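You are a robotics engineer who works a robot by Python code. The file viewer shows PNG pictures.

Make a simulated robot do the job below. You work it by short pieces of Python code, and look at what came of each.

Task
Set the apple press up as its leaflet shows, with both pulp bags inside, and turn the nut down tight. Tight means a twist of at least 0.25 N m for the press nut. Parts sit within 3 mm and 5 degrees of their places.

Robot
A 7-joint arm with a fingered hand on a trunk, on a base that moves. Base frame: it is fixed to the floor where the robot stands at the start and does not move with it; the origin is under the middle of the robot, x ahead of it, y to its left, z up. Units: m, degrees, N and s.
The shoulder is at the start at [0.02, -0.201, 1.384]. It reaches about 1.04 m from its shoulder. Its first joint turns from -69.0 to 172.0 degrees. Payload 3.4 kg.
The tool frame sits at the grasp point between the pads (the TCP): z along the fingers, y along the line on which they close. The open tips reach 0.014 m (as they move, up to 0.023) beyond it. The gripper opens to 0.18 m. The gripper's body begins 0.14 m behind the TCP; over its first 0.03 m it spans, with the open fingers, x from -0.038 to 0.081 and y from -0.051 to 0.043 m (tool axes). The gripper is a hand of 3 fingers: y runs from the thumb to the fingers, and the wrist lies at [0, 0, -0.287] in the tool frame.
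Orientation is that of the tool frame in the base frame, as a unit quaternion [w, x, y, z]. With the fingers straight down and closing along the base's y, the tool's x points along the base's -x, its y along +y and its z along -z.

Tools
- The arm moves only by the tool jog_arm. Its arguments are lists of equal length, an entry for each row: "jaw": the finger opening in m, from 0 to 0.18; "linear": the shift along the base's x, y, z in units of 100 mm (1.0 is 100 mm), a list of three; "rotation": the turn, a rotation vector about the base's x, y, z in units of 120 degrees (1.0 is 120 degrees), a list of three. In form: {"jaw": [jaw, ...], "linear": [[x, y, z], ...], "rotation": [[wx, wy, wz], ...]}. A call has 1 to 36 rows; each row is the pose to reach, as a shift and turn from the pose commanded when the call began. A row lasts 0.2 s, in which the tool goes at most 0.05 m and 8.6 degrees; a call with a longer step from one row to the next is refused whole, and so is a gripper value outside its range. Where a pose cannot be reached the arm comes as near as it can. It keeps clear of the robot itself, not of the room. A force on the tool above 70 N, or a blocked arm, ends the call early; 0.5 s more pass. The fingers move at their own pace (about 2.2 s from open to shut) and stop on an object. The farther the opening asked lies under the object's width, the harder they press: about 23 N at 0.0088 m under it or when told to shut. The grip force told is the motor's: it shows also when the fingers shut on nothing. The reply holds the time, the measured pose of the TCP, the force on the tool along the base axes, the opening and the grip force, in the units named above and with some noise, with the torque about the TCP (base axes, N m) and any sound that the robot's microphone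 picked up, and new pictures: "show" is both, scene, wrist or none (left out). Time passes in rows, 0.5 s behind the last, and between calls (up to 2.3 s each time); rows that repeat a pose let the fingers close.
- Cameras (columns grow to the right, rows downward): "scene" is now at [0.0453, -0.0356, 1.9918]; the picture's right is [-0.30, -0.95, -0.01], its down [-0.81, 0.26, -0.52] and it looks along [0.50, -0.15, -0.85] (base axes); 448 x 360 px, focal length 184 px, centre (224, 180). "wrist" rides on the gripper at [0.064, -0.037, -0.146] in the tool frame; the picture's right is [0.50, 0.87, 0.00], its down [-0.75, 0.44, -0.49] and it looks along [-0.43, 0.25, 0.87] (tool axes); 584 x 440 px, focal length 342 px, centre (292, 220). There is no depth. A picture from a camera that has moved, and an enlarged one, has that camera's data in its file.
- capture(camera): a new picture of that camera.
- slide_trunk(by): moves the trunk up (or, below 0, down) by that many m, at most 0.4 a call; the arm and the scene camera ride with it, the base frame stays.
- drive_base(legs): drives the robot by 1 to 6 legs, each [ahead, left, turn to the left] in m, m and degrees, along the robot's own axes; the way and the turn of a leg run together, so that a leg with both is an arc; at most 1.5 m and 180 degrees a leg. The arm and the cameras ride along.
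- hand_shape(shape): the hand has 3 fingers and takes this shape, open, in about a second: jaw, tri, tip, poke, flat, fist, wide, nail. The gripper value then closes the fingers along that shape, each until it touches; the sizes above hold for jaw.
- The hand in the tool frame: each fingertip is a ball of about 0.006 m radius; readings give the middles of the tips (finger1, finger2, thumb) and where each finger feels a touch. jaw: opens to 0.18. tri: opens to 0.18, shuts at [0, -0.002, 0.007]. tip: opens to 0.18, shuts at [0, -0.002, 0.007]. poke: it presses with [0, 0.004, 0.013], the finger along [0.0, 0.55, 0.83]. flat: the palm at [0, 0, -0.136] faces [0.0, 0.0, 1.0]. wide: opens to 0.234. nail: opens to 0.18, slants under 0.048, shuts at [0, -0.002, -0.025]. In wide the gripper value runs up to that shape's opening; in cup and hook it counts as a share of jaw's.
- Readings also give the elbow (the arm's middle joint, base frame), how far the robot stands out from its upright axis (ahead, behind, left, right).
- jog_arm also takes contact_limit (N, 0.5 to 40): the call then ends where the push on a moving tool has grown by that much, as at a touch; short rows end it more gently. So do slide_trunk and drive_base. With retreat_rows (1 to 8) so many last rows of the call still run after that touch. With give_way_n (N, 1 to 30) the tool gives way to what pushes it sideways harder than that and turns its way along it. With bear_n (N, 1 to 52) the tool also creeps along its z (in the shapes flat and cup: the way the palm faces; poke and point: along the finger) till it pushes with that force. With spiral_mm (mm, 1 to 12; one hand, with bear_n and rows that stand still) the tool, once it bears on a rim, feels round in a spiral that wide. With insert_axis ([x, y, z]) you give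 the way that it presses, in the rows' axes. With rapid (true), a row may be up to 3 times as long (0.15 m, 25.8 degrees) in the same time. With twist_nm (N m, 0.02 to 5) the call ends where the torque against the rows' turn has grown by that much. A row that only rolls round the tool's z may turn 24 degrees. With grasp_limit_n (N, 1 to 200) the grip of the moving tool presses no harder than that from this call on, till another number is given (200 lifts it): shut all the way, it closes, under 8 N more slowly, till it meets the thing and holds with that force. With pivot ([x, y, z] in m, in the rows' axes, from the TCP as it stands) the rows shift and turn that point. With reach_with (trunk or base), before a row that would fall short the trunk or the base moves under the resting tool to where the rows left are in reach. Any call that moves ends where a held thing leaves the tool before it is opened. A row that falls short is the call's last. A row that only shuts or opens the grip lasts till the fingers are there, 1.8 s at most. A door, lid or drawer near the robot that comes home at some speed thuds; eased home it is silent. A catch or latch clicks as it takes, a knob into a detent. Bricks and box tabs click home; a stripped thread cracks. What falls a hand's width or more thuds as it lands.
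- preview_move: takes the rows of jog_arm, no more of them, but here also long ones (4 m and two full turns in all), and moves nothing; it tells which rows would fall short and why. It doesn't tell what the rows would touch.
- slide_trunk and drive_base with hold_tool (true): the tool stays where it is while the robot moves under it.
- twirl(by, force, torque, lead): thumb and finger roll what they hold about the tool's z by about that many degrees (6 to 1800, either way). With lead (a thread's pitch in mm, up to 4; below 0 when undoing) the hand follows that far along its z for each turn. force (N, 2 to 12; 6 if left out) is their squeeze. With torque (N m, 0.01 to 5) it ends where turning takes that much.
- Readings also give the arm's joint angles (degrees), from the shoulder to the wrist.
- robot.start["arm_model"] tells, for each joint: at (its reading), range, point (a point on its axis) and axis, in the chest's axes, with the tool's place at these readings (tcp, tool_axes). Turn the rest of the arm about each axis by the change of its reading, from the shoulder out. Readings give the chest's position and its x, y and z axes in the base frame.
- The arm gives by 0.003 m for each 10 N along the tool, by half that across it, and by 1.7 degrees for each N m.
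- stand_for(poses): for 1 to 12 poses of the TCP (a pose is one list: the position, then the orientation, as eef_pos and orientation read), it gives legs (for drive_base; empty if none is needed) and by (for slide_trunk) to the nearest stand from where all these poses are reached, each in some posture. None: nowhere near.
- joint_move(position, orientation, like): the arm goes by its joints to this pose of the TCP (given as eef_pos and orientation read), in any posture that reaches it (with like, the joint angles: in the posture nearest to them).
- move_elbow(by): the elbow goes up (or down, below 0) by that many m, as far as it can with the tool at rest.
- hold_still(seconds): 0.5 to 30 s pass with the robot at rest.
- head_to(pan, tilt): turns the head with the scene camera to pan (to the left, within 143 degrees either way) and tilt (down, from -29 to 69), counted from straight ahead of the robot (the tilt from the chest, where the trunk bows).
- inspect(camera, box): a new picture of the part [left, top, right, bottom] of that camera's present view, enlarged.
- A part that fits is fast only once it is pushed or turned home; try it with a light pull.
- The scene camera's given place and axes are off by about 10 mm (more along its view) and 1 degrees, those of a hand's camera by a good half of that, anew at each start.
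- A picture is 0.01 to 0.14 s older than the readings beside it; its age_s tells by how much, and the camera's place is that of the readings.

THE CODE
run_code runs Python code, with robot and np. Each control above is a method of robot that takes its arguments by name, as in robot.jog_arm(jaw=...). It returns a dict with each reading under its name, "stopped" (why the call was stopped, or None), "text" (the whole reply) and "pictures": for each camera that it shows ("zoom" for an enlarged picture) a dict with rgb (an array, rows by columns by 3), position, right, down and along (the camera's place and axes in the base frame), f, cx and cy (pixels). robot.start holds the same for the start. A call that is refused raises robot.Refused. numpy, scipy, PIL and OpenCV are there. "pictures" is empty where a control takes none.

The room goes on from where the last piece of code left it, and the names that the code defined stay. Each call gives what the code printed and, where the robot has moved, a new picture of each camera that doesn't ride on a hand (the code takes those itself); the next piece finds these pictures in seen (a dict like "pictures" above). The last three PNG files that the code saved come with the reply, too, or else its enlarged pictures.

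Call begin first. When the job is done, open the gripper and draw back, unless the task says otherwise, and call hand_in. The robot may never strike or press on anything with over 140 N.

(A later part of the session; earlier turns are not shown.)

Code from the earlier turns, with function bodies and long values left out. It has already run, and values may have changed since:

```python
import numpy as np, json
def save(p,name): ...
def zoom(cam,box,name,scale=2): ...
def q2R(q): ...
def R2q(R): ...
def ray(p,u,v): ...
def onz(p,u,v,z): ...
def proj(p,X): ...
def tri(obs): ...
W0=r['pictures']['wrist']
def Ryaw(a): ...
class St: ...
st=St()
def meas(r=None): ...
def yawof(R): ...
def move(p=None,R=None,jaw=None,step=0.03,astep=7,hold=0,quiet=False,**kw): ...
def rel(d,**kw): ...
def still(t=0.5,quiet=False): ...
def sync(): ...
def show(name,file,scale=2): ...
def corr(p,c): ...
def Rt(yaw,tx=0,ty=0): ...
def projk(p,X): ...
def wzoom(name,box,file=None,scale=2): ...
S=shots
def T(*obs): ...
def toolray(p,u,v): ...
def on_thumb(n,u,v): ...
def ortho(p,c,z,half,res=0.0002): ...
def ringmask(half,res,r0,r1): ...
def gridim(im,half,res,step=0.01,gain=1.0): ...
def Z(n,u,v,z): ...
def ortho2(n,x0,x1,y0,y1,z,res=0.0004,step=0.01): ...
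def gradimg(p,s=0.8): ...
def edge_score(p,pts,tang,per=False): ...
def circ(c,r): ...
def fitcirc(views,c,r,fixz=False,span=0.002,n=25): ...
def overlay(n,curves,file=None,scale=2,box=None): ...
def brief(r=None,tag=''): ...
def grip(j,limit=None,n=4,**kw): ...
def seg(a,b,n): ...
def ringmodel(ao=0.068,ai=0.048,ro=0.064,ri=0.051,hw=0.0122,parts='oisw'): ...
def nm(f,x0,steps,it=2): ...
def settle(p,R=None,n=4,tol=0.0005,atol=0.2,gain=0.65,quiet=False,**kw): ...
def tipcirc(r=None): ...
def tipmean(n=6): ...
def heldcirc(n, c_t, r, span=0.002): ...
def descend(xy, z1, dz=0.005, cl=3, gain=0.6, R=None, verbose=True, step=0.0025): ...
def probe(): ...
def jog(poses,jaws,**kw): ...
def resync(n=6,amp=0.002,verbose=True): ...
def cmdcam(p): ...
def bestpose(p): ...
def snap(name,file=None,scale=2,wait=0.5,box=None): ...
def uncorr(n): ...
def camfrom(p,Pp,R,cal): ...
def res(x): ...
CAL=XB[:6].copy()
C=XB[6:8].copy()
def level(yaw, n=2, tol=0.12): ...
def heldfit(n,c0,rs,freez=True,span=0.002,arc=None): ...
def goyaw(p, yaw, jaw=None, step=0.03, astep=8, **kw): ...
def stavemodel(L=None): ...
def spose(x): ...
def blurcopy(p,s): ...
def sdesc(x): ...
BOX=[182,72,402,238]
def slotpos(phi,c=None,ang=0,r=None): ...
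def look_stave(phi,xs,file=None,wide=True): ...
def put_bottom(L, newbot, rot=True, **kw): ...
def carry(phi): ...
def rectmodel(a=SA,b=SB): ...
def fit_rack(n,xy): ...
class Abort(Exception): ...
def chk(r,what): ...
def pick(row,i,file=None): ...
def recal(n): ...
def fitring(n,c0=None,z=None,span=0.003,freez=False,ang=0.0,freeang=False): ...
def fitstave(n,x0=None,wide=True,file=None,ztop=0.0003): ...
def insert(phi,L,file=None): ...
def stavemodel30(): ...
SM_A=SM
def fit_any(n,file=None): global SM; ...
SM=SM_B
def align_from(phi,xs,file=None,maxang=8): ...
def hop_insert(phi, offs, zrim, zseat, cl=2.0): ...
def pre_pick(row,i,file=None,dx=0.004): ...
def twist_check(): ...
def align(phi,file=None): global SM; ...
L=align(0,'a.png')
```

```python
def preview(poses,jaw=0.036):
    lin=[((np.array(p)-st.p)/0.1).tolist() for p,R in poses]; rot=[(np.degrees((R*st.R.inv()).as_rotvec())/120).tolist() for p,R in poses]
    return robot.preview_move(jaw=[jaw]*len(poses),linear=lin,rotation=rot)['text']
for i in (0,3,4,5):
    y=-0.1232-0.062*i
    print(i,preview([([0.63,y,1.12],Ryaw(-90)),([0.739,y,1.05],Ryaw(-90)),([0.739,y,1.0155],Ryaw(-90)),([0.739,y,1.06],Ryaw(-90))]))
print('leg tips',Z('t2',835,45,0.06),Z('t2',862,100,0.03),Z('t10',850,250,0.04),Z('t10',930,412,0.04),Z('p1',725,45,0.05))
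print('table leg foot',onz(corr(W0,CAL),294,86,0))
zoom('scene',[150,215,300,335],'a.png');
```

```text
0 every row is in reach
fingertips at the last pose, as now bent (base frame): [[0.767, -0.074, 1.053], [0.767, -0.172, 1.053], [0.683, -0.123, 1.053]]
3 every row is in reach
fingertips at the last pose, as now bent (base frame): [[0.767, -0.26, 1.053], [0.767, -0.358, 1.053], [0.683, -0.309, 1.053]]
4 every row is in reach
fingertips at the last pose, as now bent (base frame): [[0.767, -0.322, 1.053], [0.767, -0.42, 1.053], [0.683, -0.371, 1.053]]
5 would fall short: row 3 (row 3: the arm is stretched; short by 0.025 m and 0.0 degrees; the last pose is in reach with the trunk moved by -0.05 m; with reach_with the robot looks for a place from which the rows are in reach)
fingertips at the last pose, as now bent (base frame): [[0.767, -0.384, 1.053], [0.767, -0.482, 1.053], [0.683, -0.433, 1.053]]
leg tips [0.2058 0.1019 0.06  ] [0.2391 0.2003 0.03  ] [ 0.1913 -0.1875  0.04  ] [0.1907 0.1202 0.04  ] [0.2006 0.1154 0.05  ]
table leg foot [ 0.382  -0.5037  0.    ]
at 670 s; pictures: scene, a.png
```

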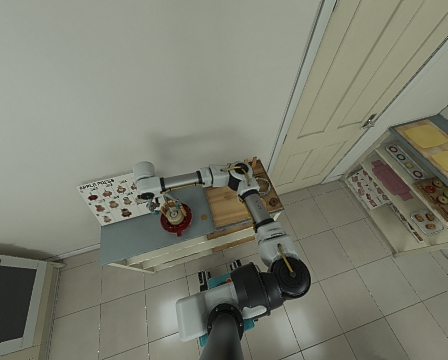

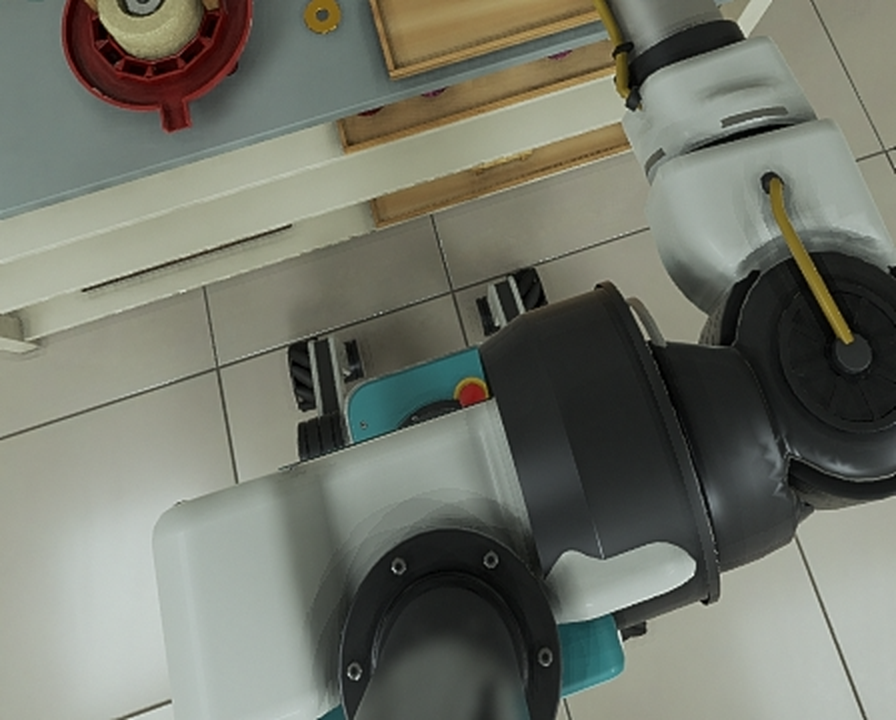

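```python
move([0.45,0.14,1.17],quiet=True)
r=robot.drive_base(legs=[[0.05,0,0]]); st.r=r; print(r['text'])
st.p,st.R=meas(); resync(); move([C[0],C[1],1.15],-30); level(-30)
for yw in (-30,-90,30):
    goyaw(None,yw); snap('chk'); print(fitring('chk',freeang=True,span=0.006), S['chk']['tcp'][0]-st.p)
for i in (0,5):
    y=-0.1232-0.062*i
    print(i,preview([([0.63,y,1.12],Ryaw(-90)),([0.739,y,1.05],Ryaw(-90)),([0.739,y,1.0155],Ryaw(-90)),([0.739,y,1.06],Ryaw(-90))]))
```

```text
clock: 672.4
eef_pos: [0.4976, 0.1402, 1.1702]
orientation: [-0.002, 0.262, 0.965, 0.0]
contact_force: [-0.5, 0.0, -0.3]
torque: [0.02, 0.01, 0.0]
finger_gap: 0.0991
grasp_force: 0.0
shape: jaw
fingertips: [[0.0493, 0.0276, 0.007], [-0.0493, 0.0277, 0.0072], [0.0, -0.0561, 0.0068]]
joint angles: [85.2, 7.2, -79.6, 107.4, 88.3, -100.7, 39.9]
elbow: [0.4541, -0.2197, 1.3928]
trunk travel left (down, up): [-0.527, 0.016]
robot x, y, heading: [0.0461, -0.0008, -0.0]
stands out: [0.534, 0.273, 0.239, 0.288]
chest position: [0.0542, -0.0019, 1.4193]
chest axes: [[1.0, 0.0, -0.0038], [0.0, 1.0, 0.0016], [0.0038, -0.0016, 1.0]]
head pan, tilt: [-17.5, 58.5]
resync mm [-1.66  0.3  -0.  ] deg [ 0.01 -0.03  0.02] sd [0.58 0.47 0.75] [0.05 0.04 0.03]
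 p [0.4989 0.1672 1.1507] yaw -29.8 z [0.004 0.001] F [0.3, -0.4, -0.4] T [0.0, 0.04, -0.02] gap 0.0991 g 0.1 | stop: 
(array([ 0.4983,  0.1661, -0.0001]), np.float64(4.206109455264138)) [ 0.0002  0.0001 -0.0003]
(array([0.4988, 0.1658, 0.0018]), np.float64(4.209706625090861)) [ 0.0005 -0.      0.0002]
(array([ 0.4983,  0.1667, -0.0024]), np.float64(4.22312136793463)) [ 0.0006 -0.0004  0.0003]
0 every row is in reach
fingertips at the last pose, as now bent (base frame): [[0.768, -0.074, 1.053], [0.768, -0.172, 1.053], [0.684, -0.123, 1.053]]
5 every row is in reach
fingertips at the last pose, as now bent (base frame): [[0.768, -0.384, 1.053], [0.768, -0.482, 1.053], [0.684, -0.433, 1.053]]
at 687 s; pictures: scene
```

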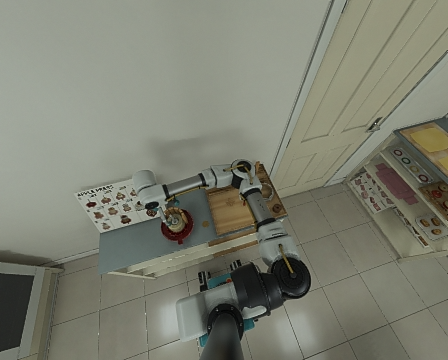

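```python
pre_pick(1,0,'a.png'); brief(); print('farthest x',st.r['stands out'][0]+st.r['robot x, y, heading'][0])
def close_lift(f=7):
    r=jog([(st.p,st.R)]*4,[0.0]*4,grasp_limit_n=f); brief(r,'grip')
    if not 0.010<r['finger_gap']<0.02: raise Abort('grip')
    chk(rel([0,0,0.03],step=0.006,quiet=True),'lift'); still(0.5,True)
    if not 0.010<st.r['finger_gap']<0.02: raise Abort('grip lost')
close_lift(); L=align(-120,'b.png'); insert(-120,L,'c.png')
```

```text
rack 1 0 found [ 0.7346 -0.1226] d [-0.1  0.6] s3.1 cmd err [-0.   0.  -0.3] out 0.741
   residual [-0.8 -0.3]
 p [ 0.7389 -0.122   1.0162] yaw -89.8 z [-0.     0.003] F [0.3, -0.5, -0.8] T [0.0, -0.04, -0.03] gap 0.0365 g 0.1 | stop: 
farthest x 0.7883
grip p [ 0.7389 -0.122   1.0161] yaw -89.8 z [-0.     0.003] F [0.06, -0.09, -0.01] T [-0.01, -0.02, 0.01] gap 0.0153 g 7.1 | stop: 
     touch: [[0.0063, 0.0009, 0.0052], [-0.0046, 0.0003, 0.0063], [0.0, -0.0113, 0.0065]]
   high: top [ 0.  -5.8  0.4] bot [3.7 0.8] tilt(x,y) [1.7 3. ] twist -0.1 4.5 [[0.006, 0.0061, 0.004], [-0.0041, 0.0053, 0.0057], [-0.0004, -0.0145, 0.0062]]
   top [ 1.5 -6.   0.3] bot [ 1.5 -0.4] tilt(x,y) [-0.   2.5] twist -0.7 s4.9 | ring [0.4987 0.1653 0.    ] s1.3 | botz 0.9592 err rad,tan [-7.9  1.6] ang [-2.1  1.2 -0.7]
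   top [ 0.7 -5.3  0.3] bot [ 3.1 -0.7] tilt(x,y) [1.1 2.1] twist -0.3 s5.1 | ring [0.4987 0.1654 0.    ] s1.4 | botz 0.9492 err rad,tan [0.6 1.5] ang [-0.4 -0.9  0.6]
   top [ 0.4 -5.7  0.2] bot [ 3.2 -0.7] tilt(x,y) [1.3 2.3] twist 0.1 s5.0 | ring [0.4982 0.166  0.    ] s1.4 | botz 0.9491 err rad,tan [0.2 0. ] ang [-0.7 -1.   1. ]
 p [0.4743 0.1187 1.0521] yaw -30.7 z [-0.018 -0.035] F [0.1, 0.2, 0.0] T [0.0, -0.03, -0.01] gap 0.016 g 7.2 | stop: stopped in row 14: the force on the tool changed by as much 
     touch: [[0.0038, 0.003, 0.0046], [-0.0018, 0.0031, 0.0046], [-0.0003, -0.0105, 0.0059]]
   foot z 0.9269
at 730 s; pictures: scene, a.png, b.png, c.png
```

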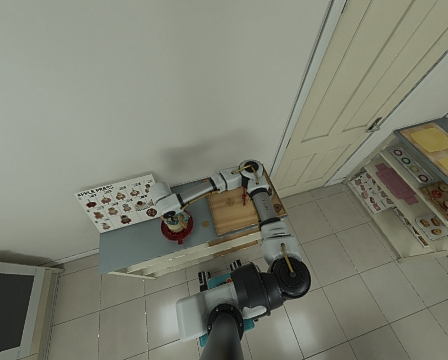

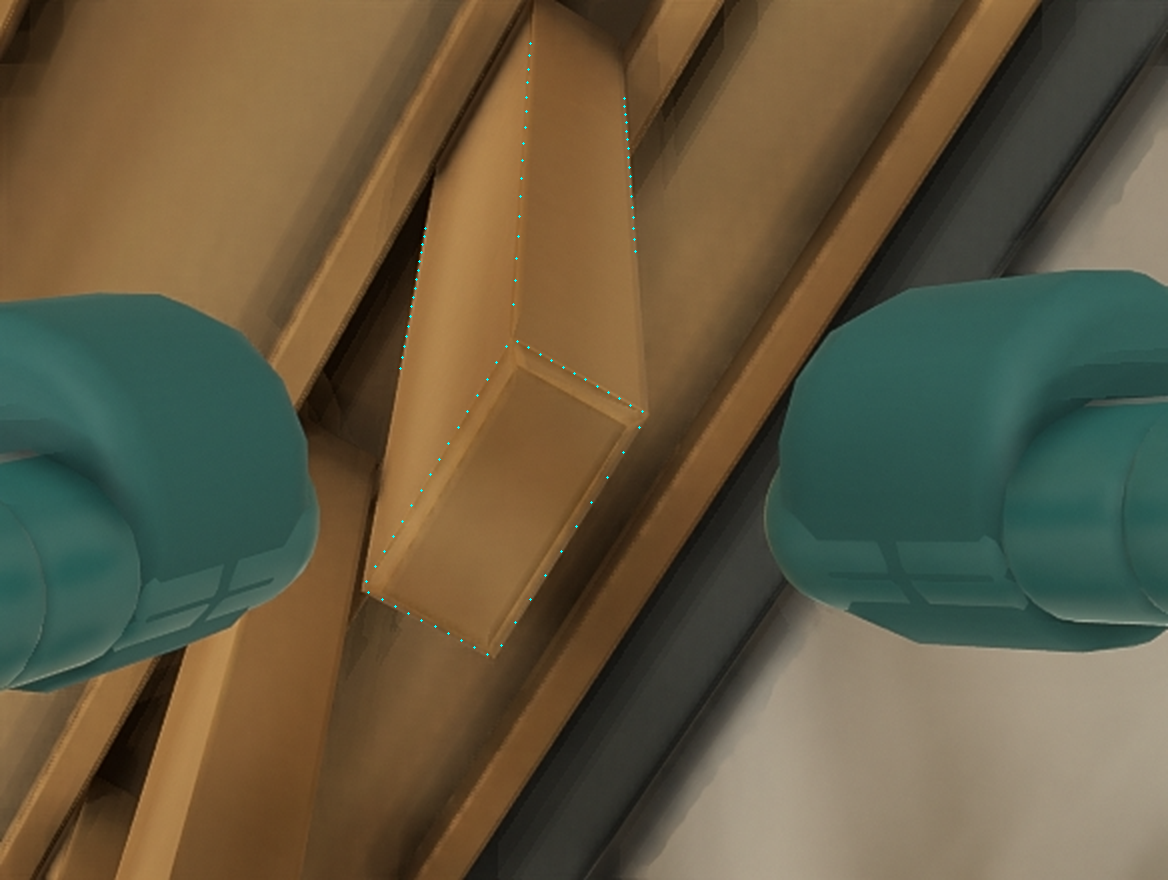

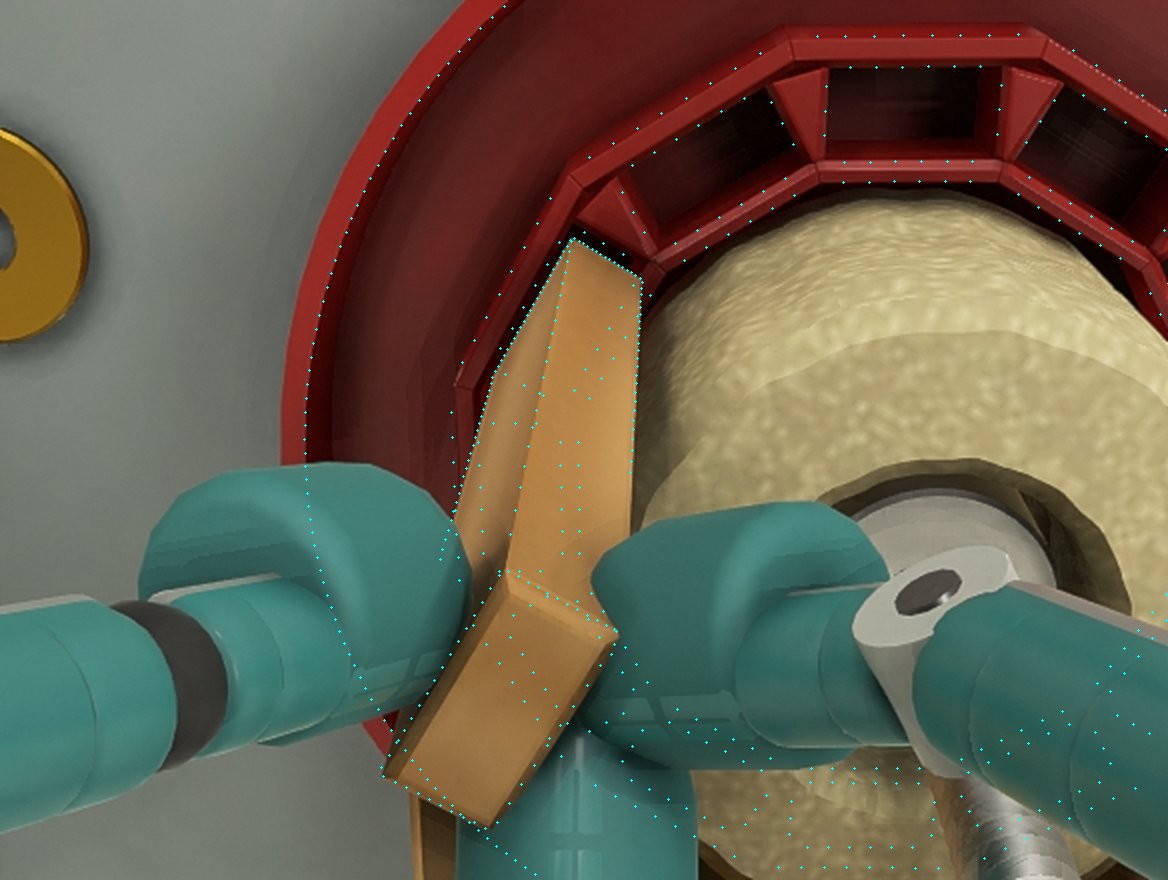

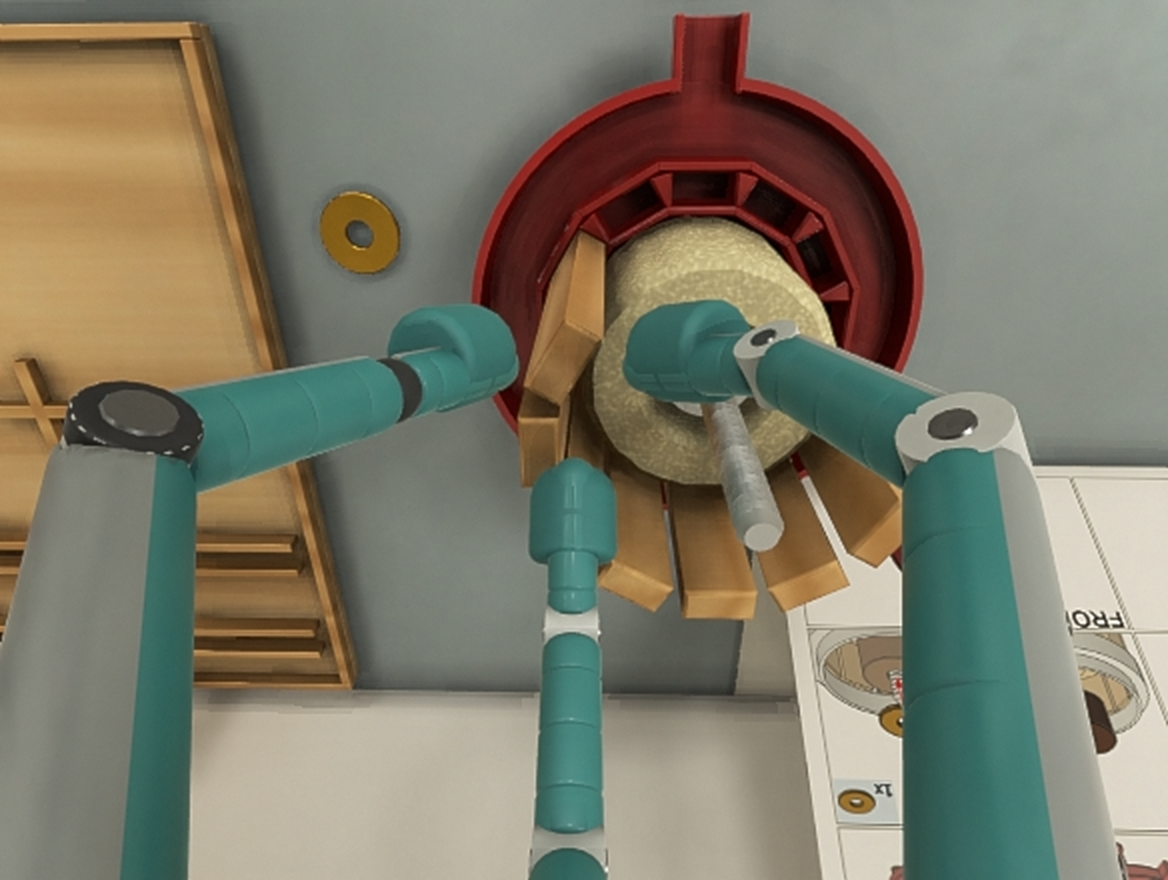

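```python
pre_pick(1,1); close_lift(); L=align(-150); insert(-150,L,'a.png')
pre_pick(1,2); close_lift(); L=align(-180); insert(-180,L,'b.png')
```

```text
rack 1 1 found [ 0.7338 -0.1858] d [-0.9 -0.6] s3.0 cmd err [1.3 0.2 0.3] out 0.744
   residual [0.6 1.1]
grip p [ 0.7378 -0.1853  1.0139] yaw -89.8 z [0. 0.] F [0.09, 0.02, -0.08] T [-0.01, 0.02, 0.02] gap 0.0159 g 5.3 | stop: 
     touch: [[0.0064, 0.0026, 0.0063], [-0.0094, 0.0023, 0.0063], [0.0001, -0.0097, 0.0067]]
   high: top [ 0.8 -4.3  0.3] bot [ 1.8 -1.1] tilt(x,y) [0.5 1.4] twist -0.4 4.7 [[0.0064, 0.0058, 0.0061], [-0.009, 0.0064, 0.0061], [0.0002, -0.0135, 0.0068]]
   top [ 0.8 -4.3  0.3] bot [ 1.8 -1. ] tilt(x,y) [0.4 1.5] twist -0.4 s5.5 | ring [0.4979 0.1663 0.    ] s1.4 | botz 0.9582 err rad,tan [-8.2  1.4] ang [-1.2  1.1 -0.3]
   top [ 0.8 -4.2  0.2] bot [ 1.8 -1. ] tilt(x,y) [0.4 1.5] twist -0.4 s5.2 | ring [0.4985 0.1656 0.    ] s1.4 | botz 0.9504 err rad,tan [0.1 0.7] ang [-0.1 -0.1 -0.3]
 p [0.4528 0.1392 1.0517] yaw -60.1 z [-0.018 -0.019] F [0.2, 1.7, 0.0] T [-0.01, 0.0, 0.01] gap 0.0173 g 5.8 | stop: stopped in row 15: the force on the tool changed by as much 
     touch: [[0.0068, 0.0012, 0.0062], [-0.0094, 0.0011, 0.0061], [-0.0004, -0.0114, 0.0065]]
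   foot z 0.9258
rack 1 2 found [ 0.7345 -0.2473] d [-0.2 -0.1] s3.4 cmd err [ 1.1  0.1 -0.6] out 0.743
   residual [ 0.3 -0.1]
grip p [ 0.7392 -0.2477  1.0151] yaw -90.2 z [0.    0.003] F [-0.19, 0.01, 0.14] T [0.01, 0.05, 0.03] gap 0.0152 g 7.0 | stop: 
     touch: [[0.0062, 0.0016, 0.0055], [-0.0063, 0.0015, 0.0051], [0.0002, -0.0101, 0.0066]]
   high: top [ 0.2 -4.3  0.4] bot [0.2 1.1] tilt(x,y) [0.  2.5] twist 0.5 4.5 [[0.0048, 0.0059, 0.0054], [-0.0057, 0.0057, 0.0058], [0.0001, -0.0135, 0.007]]
   top [ 0.1 -4.2  0.4] bot [0.3 1.4] tilt(x,y) [0.1 2.6] twist 0.7 s5.0 | ring [0.4983 0.1652 0.    ] s1.2 | botz 0.9584 err rad,tan [-6.3  0.8] ang [-0.2  2.6  0.9]
   top [-0.4 -4.3  0.4] bot [0.4 1.6] tilt(x,y) [0.4 2.7] twist 0.8 s5.3 | ring [0.4974 0.1655 0.    ] s1.3 | botz 0.9492 err rad,tan [ 1.7 -0.3] ang [-0.2  0.3 -0.2]
   top [ 0.2 -4.2  0.2] bot [0.3 1.6] tilt(x,y) [0.1 2.7] twist 0.8 s5.4 | ring [0.4981 0.1662 0.    ] s1.2 | botz 0.9485 err rad,tan [-0.1 -0.6] ang [ 0.1  0.3 -0.2]
 p [0.4454 0.1676 1.05  ] yaw -89.0 z [-0.041 -0.005] F [0.2, 0.2, -0.9] T [-0.03, 0.02, 0.01] gap 0.016 g 7.2 | stop: stopped in row 15: the force on the tool changed by as much 
     touch: [[0.0037, 0.0024, 0.0041], [-0.0042, 0.0029, 0.0054], [-0.0001, -0.0098, 0.0062]]
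   foot z 0.9234
at 818 s; pictures: scene, a.png, b.png
```

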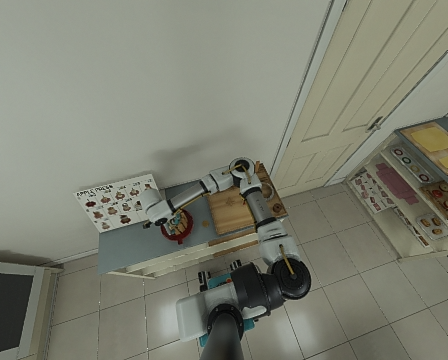

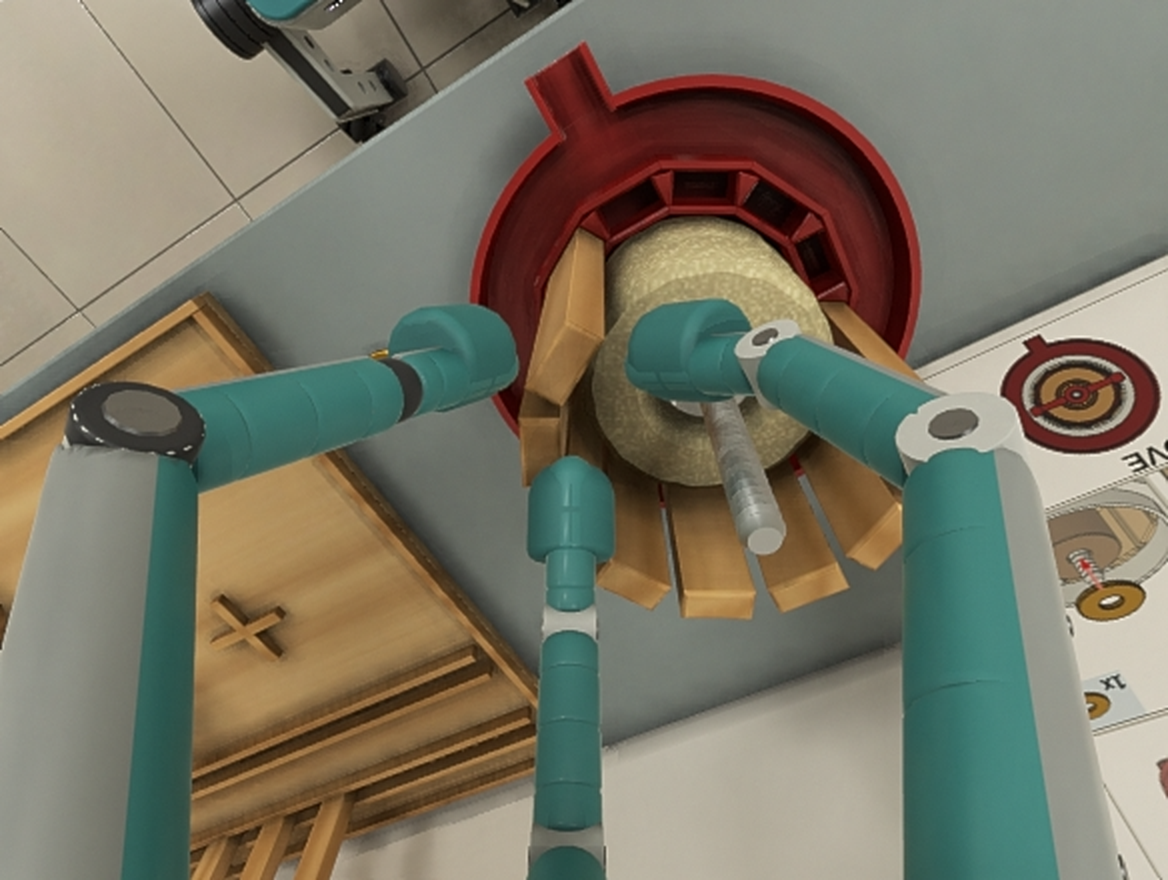

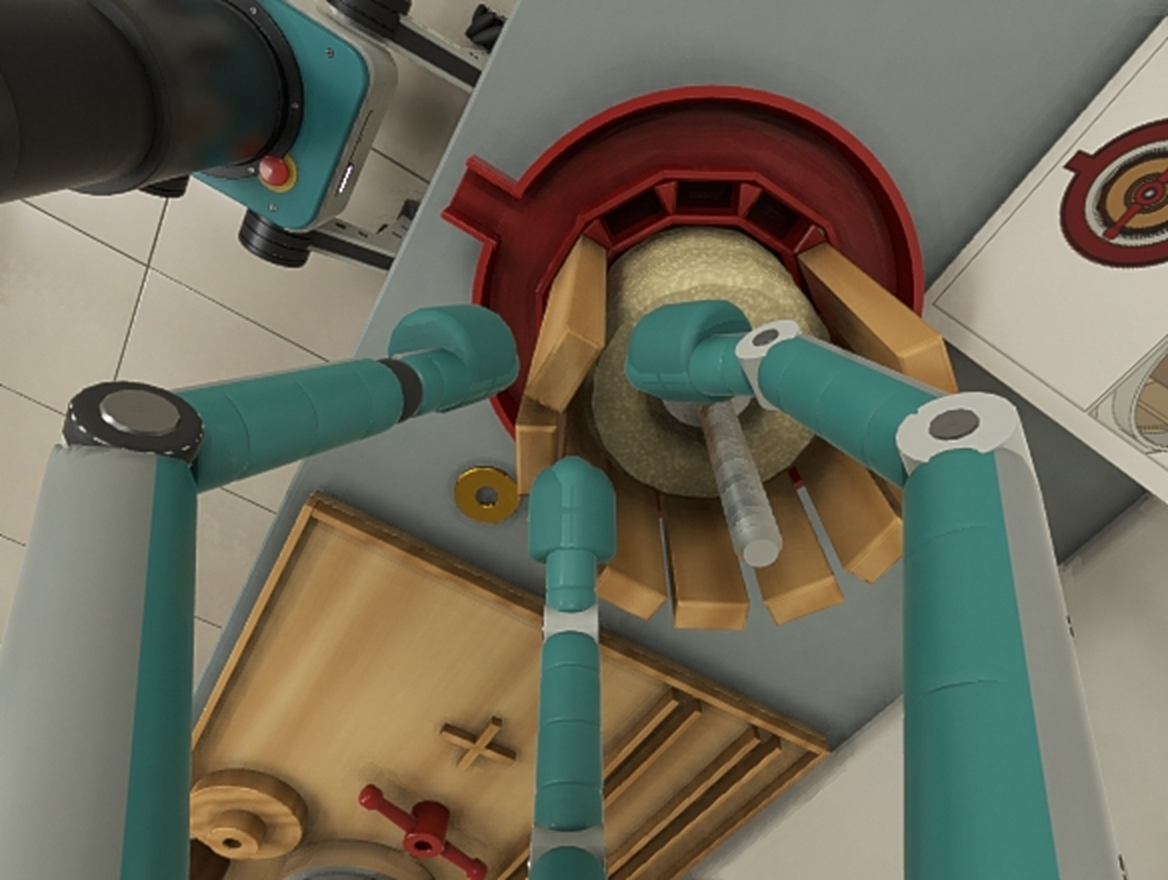

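```python
pre_pick(1,3); close_lift(); L=align(-210); insert(-210,L,'a.png'); print(st.r['joint angles'])
pre_pick(1,4); close_lift(); L=align(-240); insert(-240,L,'b.png'); print(st.r['joint angles'])
```

```text
rack 1 3 found [ 0.7348 -0.309 ] d [0.1 0.2] s3.4 cmd err [ 0.4 -0.6 -0.1] out 0.742
   residual [-0.2 -0.3]
grip p [ 0.7399 -0.3091  1.0162] yaw -90.0 z [0.006 0.   ] F [0.16, -0.19, 0.12] T [0.0, -0.01, -0.03] gap 0.0155 g 4.9 | stop: 
     touch: [[0.0061, 0.0011, 0.0061], [-0.0067, 0.001, 0.0064], [-0.0008, -0.0113, 0.0072]]
   high: top [ 0.4 -6.   0.3] bot [-0.5 -4.6] tilt(x,y) [-0.4  0.6] twist -0.2 5.1 [[0.0072, 0.0049, 0.0055], [-0.0068, 0.0049, 0.0061], [0.0001, -0.0145, 0.0075]]
   top [ 0.4 -6.   0.2] bot [-0.5 -4.5] tilt(x,y) [-0.4  0.7] twist -0.2 s5.0 | ring [0.4983 0.1652 0.    ] s1.3 | botz 0.9586 err rad,tan [-12.8   0.5] ang [ 0.7  0.1 -0.4]
   top [ 0.3 -6.1  0.3] bot [-0.6 -4.5] tilt(x,y) [-0.4  0.7] twist 0.4 s4.7 | ring [0.4981 0.1658 0.    ] s1.3 | botz 0.9508 err rad,tan [ 0.8 -1.4] ang [0.1 0.3 0.8]
   top [ 0.4 -5.9  0.3] bot [-0.6 -4.6] tilt(x,y) [-0.5  0.6] twist 0.4 s4.6 | ring [0.4979 0.1654 0.    ] s1.2 | botz 0.9488 err rad,tan [ 0.4 -0. ] ang [0.3 0.  0.8]
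 p [0.454  0.1922 1.053 ] yaw -120.4 z [-0.004  0.007] F [-0.2, -0.3, 0.0] T [0.03, 0.05, 0.02] gap 0.0161 g 5.8 | stop: stopped in row 14: the force on the tool changed by as much 
     touch: [[0.0067, 0.0013, 0.0053], [-0.0074, 0.0007, 0.0066], [-0.0002, -0.0105, 0.0058]]
   foot z 0.9269
[92.1, 0.8, -97.1, 107.2, 89.7, -82.2, 136.8]
rack 1 4 found [ 0.7341 -0.3709] d [-0.6  0.3] s3.6 cmd err [1.1 0.4 1.3] out 0.741
   residual [1.9 1.4]
grip p [ 0.7398 -0.3706  1.0152] yaw -90.2 z [0. 0.] F [0.13, 0.25, 0.09] T [0.01, -0.01, -0.02] gap 0.0149 g 4.6 | stop: 
     touch: [[0.0067, 0.0025, 0.0058], [-0.005, 0.0019, 0.006], [0.0005, -0.0118, 0.0071]]
   high: top [-0.6 -4.5  0.1] bot [ 0.  -0.2] tilt(x,y) [0.3 2. ] twist 0.0 5.4 [[0.0062, 0.0063, 0.0051], [-0.0047, 0.0068, 0.0051], [0.0003, -0.0149, 0.0075]]
   top [-0.6 -4.5  0.1] bot [ 0.1 -0.1] tilt(x,y) [0.3 2. ] twist -0.0 s5.4 | ring [0.4978 0.1662 0.    ] s1.1 | botz 0.9595 err rad,tan [-8.8  0.1] ang [ 1.6  0.9 -0.2]
   top [-0.4 -4.6  0.1] bot [-2.4  1.5] tilt(x,y) [-0.9  2.8] twist 0.5 s5.3 | ring [0.4984 0.1659 0.    ] s1.1 | botz 0.9496 err rad,tan [ 1.7 -2.2] ang [ 1.5 -0.5  0.9]
   top [-0.4 -4.6  0.1] bot [-2.4  1.5] tilt(x,y) [-0.9  2.8] twist 0.5 s5.4 | ring [0.4985 0.1658 0.    ] s1.1 | botz 0.9484 err rad,tan [ 1.1 -1.1] ang [ 1.5 -0.5  0.8]
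   top [-0.4 -4.6  0.1] bot [-2.4  1.5] tilt(x,y) [-0.9  2.8] twist 0.5 s5.3 | ring [0.4982 0.1662 0.    ] s1.1 | botz 0.9487 err rad,tan [ 0.2 -0.2] ang [ 1.4 -0.5  0.8]
 p [0.4742 0.216  1.0497] yaw -150.3 z [-0.019  0.024] F [-0.1, 0.0, 0.2] T [-0.01, -0.02, -0.01] gap 0.0152 g 5.9 | stop: stopped in row 15: the force on the tool changed by as much 
     touch: [[0.0042, 0.003, 0.0051], [-0.0035, 0.0039, 0.0055], [-0.0006, -0.0097, 0.0056]]
   foot z 0.9244
[93.2, -2.8, -101.2, 99.8, 91.9, -76.7, 162.5]
at 913 s; pictures: scene, a.png, b.png
```

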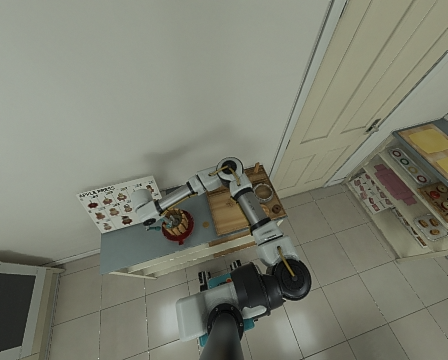

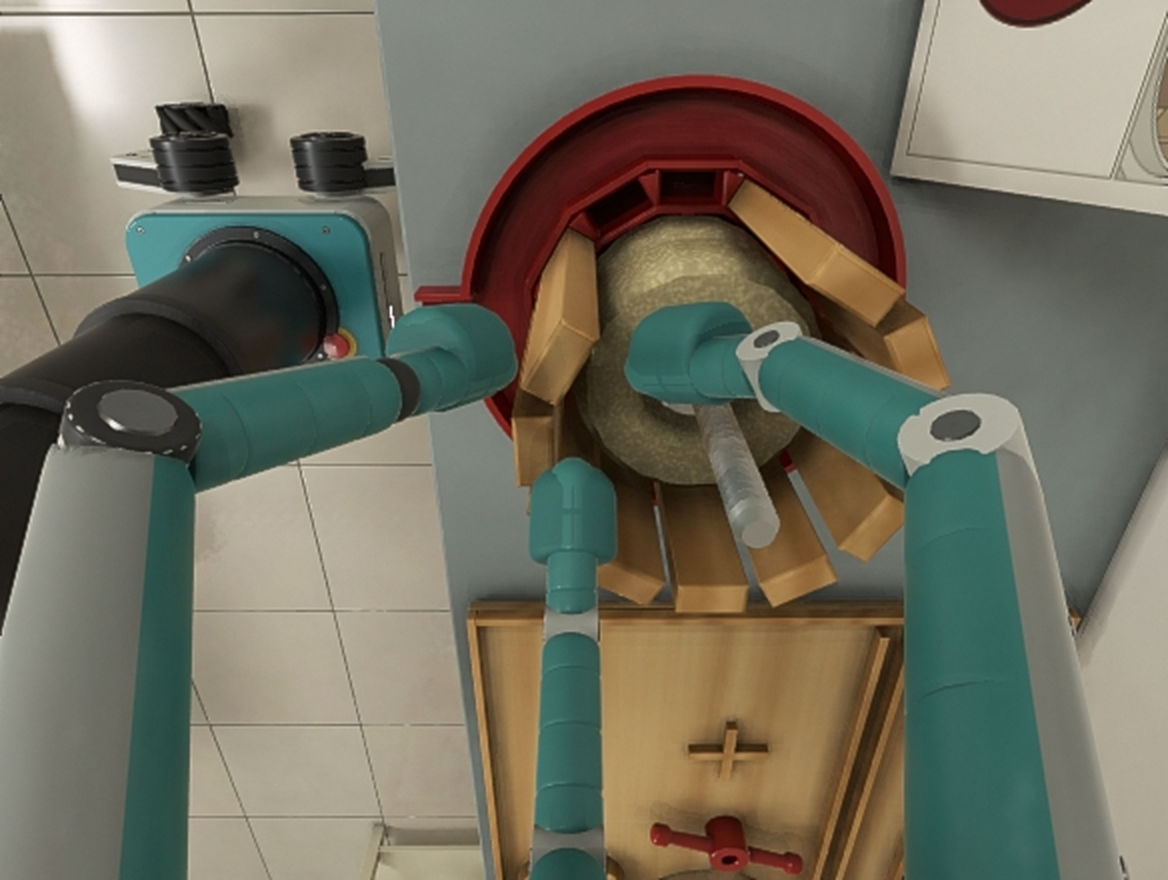

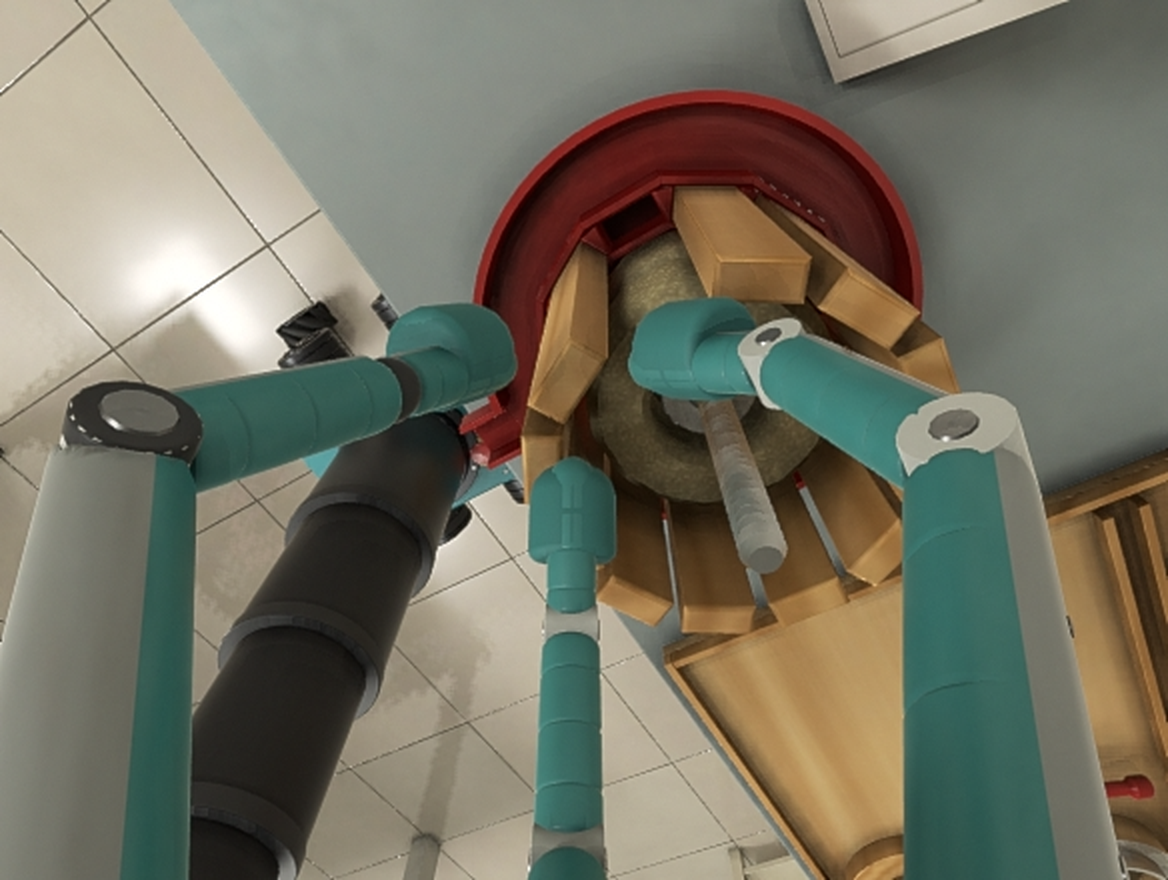

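```python
print([l for l in st.r['text'].split('\n') if 'allow' in l])
chk(move(np.r_[st.p[:2],1.14],quiet=True,jaw=0.036),'rise'); goyaw([0.55,0.1,1.2],-90)
xy=slotpos(90,r=0.06)
def preview_yaw(seq):
    # seq of (pos, unwrapped yaw); rotation vectors about z are given unwrapped
    lin=[((np.array(p)-st.p)/0.1).tolist() for p,y in seq]; rot=[[0,0,(y-st.yaw)/120] for p,y in seq]
    return robot.preview_move(jaw=[0.036]*len(seq),linear=lin,rotation=rot)['text']
for yw in (-180,-184,180,184):
    print(yw,preview_yaw([(np.r_[xy,1.235],(yw-90)/2),(np.r_[xy,1.235],yw),(np.r_[xy,1.12],yw),(np.r_[xy,1.05],yw)]))
```

```text
[]
-180 every row is in reach
fingertips at the last pose, as now bent (base frame): [[0.52, 0.214, 1.044], [0.478, 0.214, 1.044], [0.499, 0.251, 1.044]]
-184 would fall short: row 4 (row 4: joint 2, 7 at its end (1 is at the shoulder); short by 0.025 m and 1.0 degrees; another posture of the arm reaches the last pose; with reach_with the robot looks for a place from which the rows are in reach)
fingertips at the last pose, as now bent (base frame): [[0.519, 0.213, 1.044], [0.478, 0.216, 1.044], [0.501, 0.251, 1.044]]
180 every row is in reach
fingertips at the last pose, as now bent (base frame): [[0.52, 0.214, 1.044], [0.478, 0.214, 1.044], [0.499, 0.251, 1.044]]
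184 would fall short: row 2, 3, 4 (row 2: joint 7 at its end (1 is at the shoulder); short by 0.0 m and 4.0 degrees; another posture of the arm reaches the last pose; with reach_with the robot looks for a place from which the rows are in reach)
fingertips at the last pose, as now bent (base frame): [[0.521, 0.216, 1.044], [0.479, 0.213, 1.044], [0.498, 0.251, 1.044]]
at 916 s; pictures: scene
```

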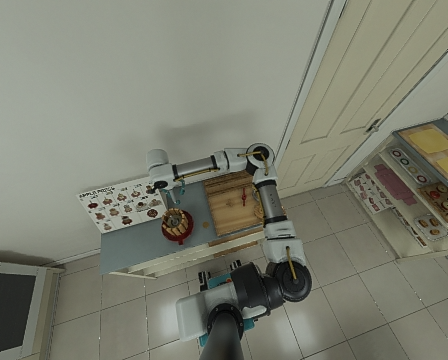

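```python
pre_pick(1,5); close_lift()
chk(move([0.69,st.p[1],1.12],step=0.015,quiet=True),'out'); chk(move([0.62,-0.15,1.2],quiet=True),'over')
r=robot.drive_base(legs=[[-0.065,0.01,0]]); st.r=r; brief(); print(r['robot x, y, heading'])
st.p,st.R=meas(); resync(4); move(R=-90,quiet=True)
for yw in (-180,-185,-190):
    print(yw,preview_yaw([(np.r_[xy,1.235],(yw-90)/2),(np.r_[xy,1.235],yw),(np.r_[xy,1.12],yw),(np.r_[xy,1.05],yw)]).split('\n')[0])
print(st.r['fingertips'],st.r['grasp_force'])
```

```text
rack 1 5 found [ 0.7351 -0.4324] d [0.4 0.8] s3.6 cmd err [0.6 0.9 0.8] out 0.737
   residual [-0.3 -0. ]
grip p [ 0.7403 -0.4328  1.0168] yaw -89.9 z [ 0.003 -0.006] F [-0.24, 0.14, 0.05] T [-0.01, 0.04, -0.02] gap 0.0146 g 7.3 | stop: 
     touch: [[0.0083, 0.0018, 0.0043], [-0.007, 0.0016, 0.0057], [0.0001, -0.0103, 0.007]]
 p [ 0.5557 -0.1357  1.2017] yaw -90.0 z [ 0.004 -0.01 ] F [-0.5, -0.1, -0.6] T [0.01, -0.03, -0.03] gap 0.0146 g 7.1 | stop: 
     touch: [[0.0057, 0.0032, 0.0048], [-0.0043, 0.0028, 0.0047], [0.0002, -0.0104, 0.0075]]
[-0.0125, 0.0119, -0.1]
resync mm [-0.16 -4.29 -1.09] deg [ 0.17  0.12 -0.16] sd [0.76 0.67 0.59] [0.06 0.07 0.07]
-180 every row is in reach
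-185 every row is in reach
-190 every row is in reach
[[0.006, 0.006, 0.0054], [-0.0046, 0.0063, 0.0052], [-0.0001, -0.0146, 0.0067]] 6.8
at 948 s; pictures: scene, 956_zoom.png, 959_zoom.png
```

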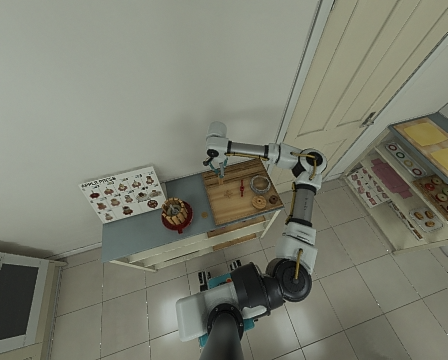

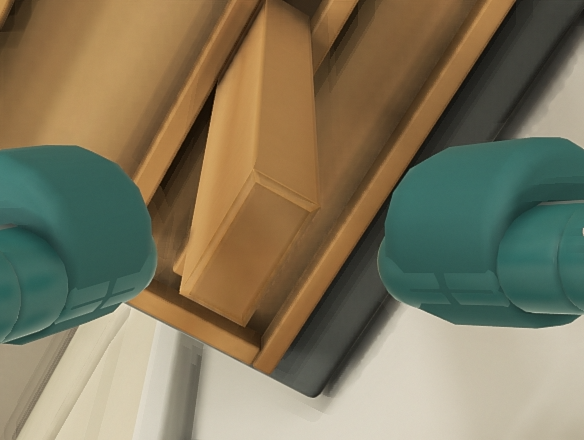

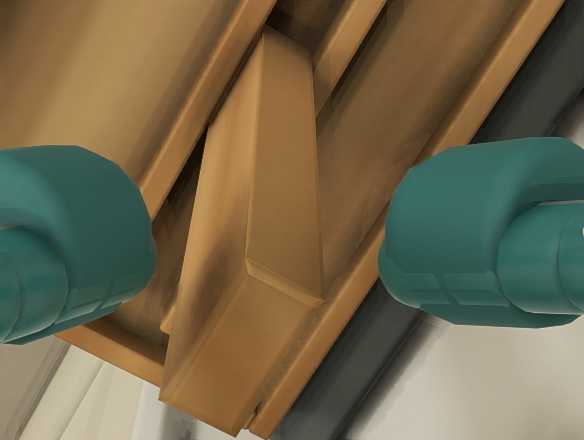

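```python
phi=-270; SM=SM_A; xy=slotpos(phi,r=0.066)
chk(goyaw(np.r_[xy,1.235],phi+90),'carry'); chk(move(np.r_[xy,1.195],step=0.015,quiet=True),'lower'); resync(4); move(np.r_[xy,1.19],-180,quiet=True)
snap('v',box=BOX); xs,s=fitstave('v',file='a.png'); print(sdesc(xs),s,fitring('v',span=0.005),S['v']['tcp'][0],st.r['joint angles'])
if s<3.0 or abs(np.degrees(xs[5]))>6 or not twist_check(): raise Abort('grip turned')
chk(move(np.r_[xy,1.085],step=0.005,contact_limit=2.5,quiet=True),'descend')
L=align_from(phi,xs,'b.png'); insert(phi,L,'c.png')
```

```text
resync mm [0.01 1.1  0.55] deg [-0.03  0.02  0.19] sd [0.87 0.82 0.64] [0.09 0.06 0.05]
top [-0.3 -4.7  0.3] bot [1.5 3.2] tilt(x,y) [0.9 3.6] twist -0.2 4.557231933188818 (array([0.4976, 0.1661, 0.    ]), np.float64(1.7360925055370466)) [0.4988 0.2319 1.19  ] [111.5, -8.9, -105.7, 80.1, 114.7, -76.1, 172.7]
   top [-0.3 -5.6  0.3] bot [1.6 3.5] tilt(x,y) [0.9 4.1] twist 0.1 s3.9 | ring [0.4979 0.1659 0.    ] s1.0 | botz 0.9590 err rad,tan [-3.8  2.4] ang [ 4.2  0.9 -0.1]
   top [-0.3 -5.6  0.4] bot [1.8 3.7] tilt(x,y) [1.  4.3] twist 0.2 s3.8 | ring [0.4986 0.1668 0.    ] s1.1 | botz 0.9495 err rad,tan [ 1.6 -0.2] ang [0.2 0.  0.3]
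   top [-0.3 -5.6  0.3] bot [3.9 3.6] tilt(x,y) [1.9 4.2] twist 0.1 s3.9 | ring [0.498  0.1668 0.    ] s1.0 | botz 0.9487 err rad,tan [0.3 2.6] ang [0.2 1.  0.3]
   top [-0.3 -5.5  0.5] bot [1.7 3.7] tilt(x,y) [0.9 4.2] twist -0.0 s3.5 | ring [0.4983 0.1667 0.    ] s0.9 | botz 0.9474 err rad,tan [ 1.2 -1.3] ang [0.2 0.  0.2]
   top [-0.4 -5.6  0.4] bot [4.4 3.5] tilt(x,y) [2.2 4.2] twist -0.1 s3.7 | ring [0.498  0.1668 0.    ] s1.0 | botz 0.9478 err rad,tan [-0.7  1.5] ang [0.2 1.2 0.1]
   top [-0.4 -5.5  0.5] bot [1.7 3.7] tilt(x,y) [0.9 4.2] twist -0.0 s3.8 | ring [0.4983 0.1669 0.    ] s1.0 | botz 0.9471 err rad,tan [-0.4 -1.8] ang [0.2 0.1 0.1]
   top [-0.3 -5.7  0.4] bot [3.8 3.4] tilt(x,y) [1.9 4.2] twist -0.2 s3.6 | ring [0.4988 0.1661 0.    ] s1.0 | botz 0.9476 err rad,tan [0.3 1.5] ang [ 0.2  1.  -0. ]
Traceback (most recent call last):
  File "code76", line 7, in <module>
    L=align_from(phi,xs,'b.png'); insert(phi,L,'c.png')
  File "code64", line 10, in align_from
    raise Abort('no convergence')
Abort: no convergence
at 970 s; pictures: scene, a.png, b.png
```

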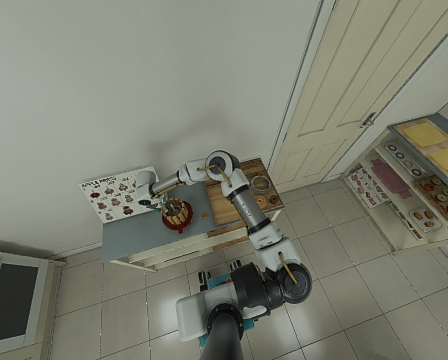

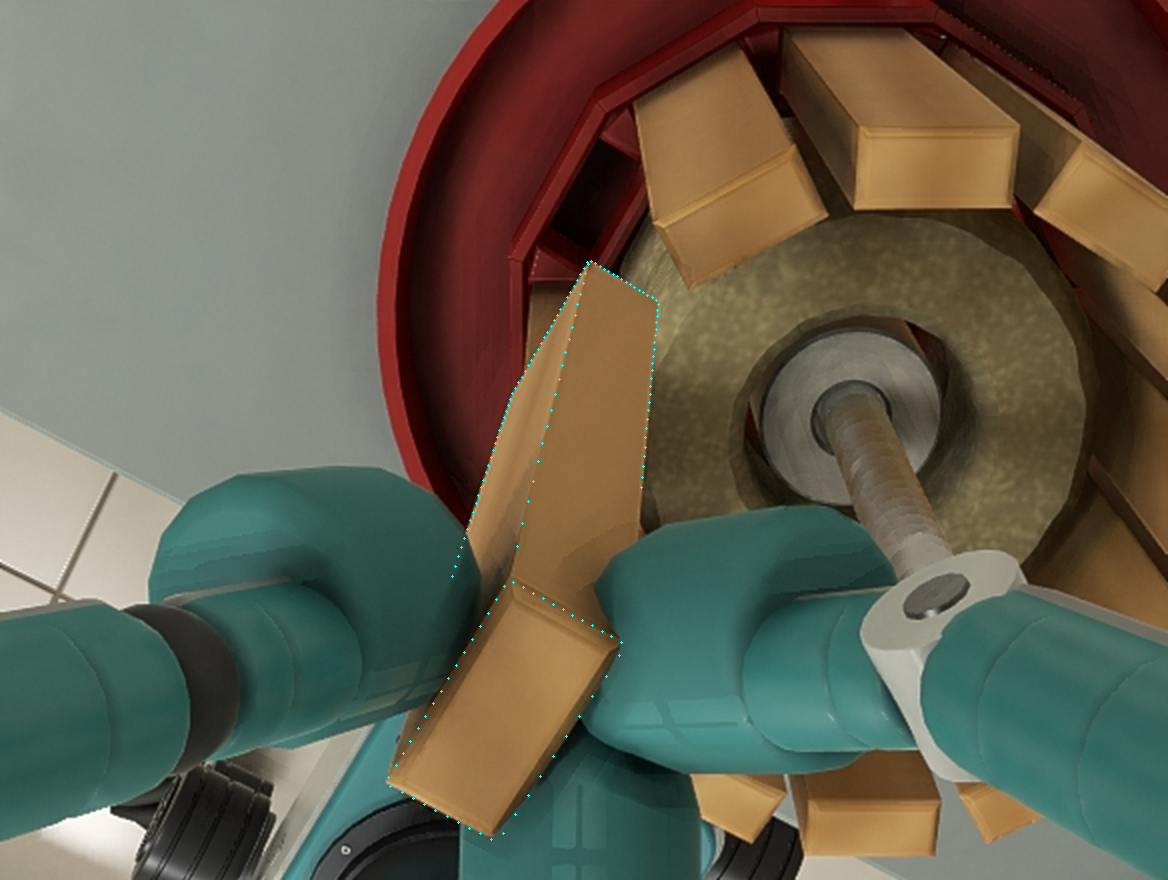

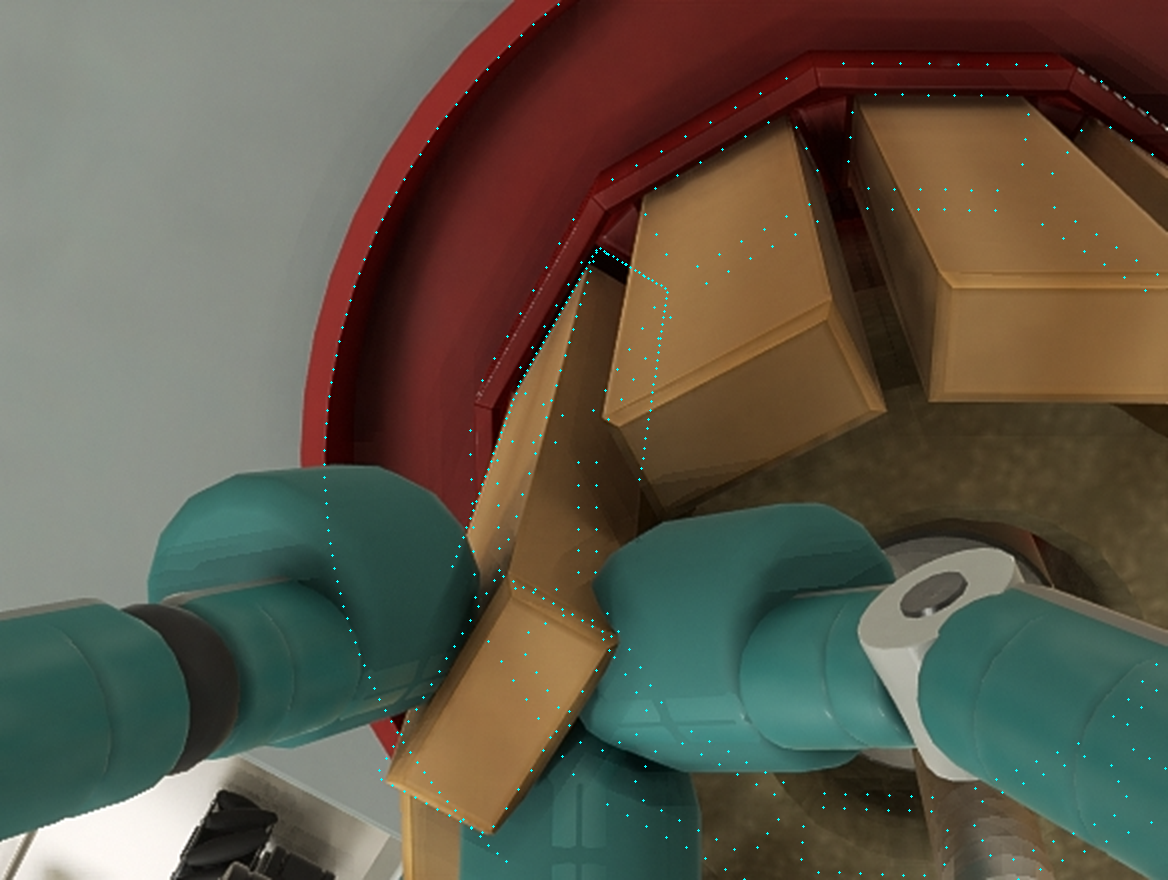

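```python
L=dict(e=np.array([0.0005,0.0004]),bot=np.array([0,0,0.9476])); insert(phi,L)
move(np.r_[st.p[:2],1.14],quiet=True,jaw=0.15); goyaw([C[0],C[1],1.16],-30)
for i,yw in enumerate((-30,90,-150)):
    goyaw(None,yw); snap('full%d'%i,'abc'[i]+'.png',box=[152,20,432,231])
```

```text
p [0.499  0.2212 1.0533] yaw 179.9 z [-0.014  0.07 ] F [-0.8, 0.8, 0.9] T [0.01, -0.02, -0.04] gap 0.0142 g 7.1 | stop: stopped in row 14: the force on the tool changed by as much 
     touch: [[0.0037, 0.0031, 0.0045], [-0.0025, 0.0033, 0.0055], [-0.0008, -0.0095, 0.0068]]
   foot z 0.9273
at 997 s; pictures: scene, a.png, b.png, c.png
```

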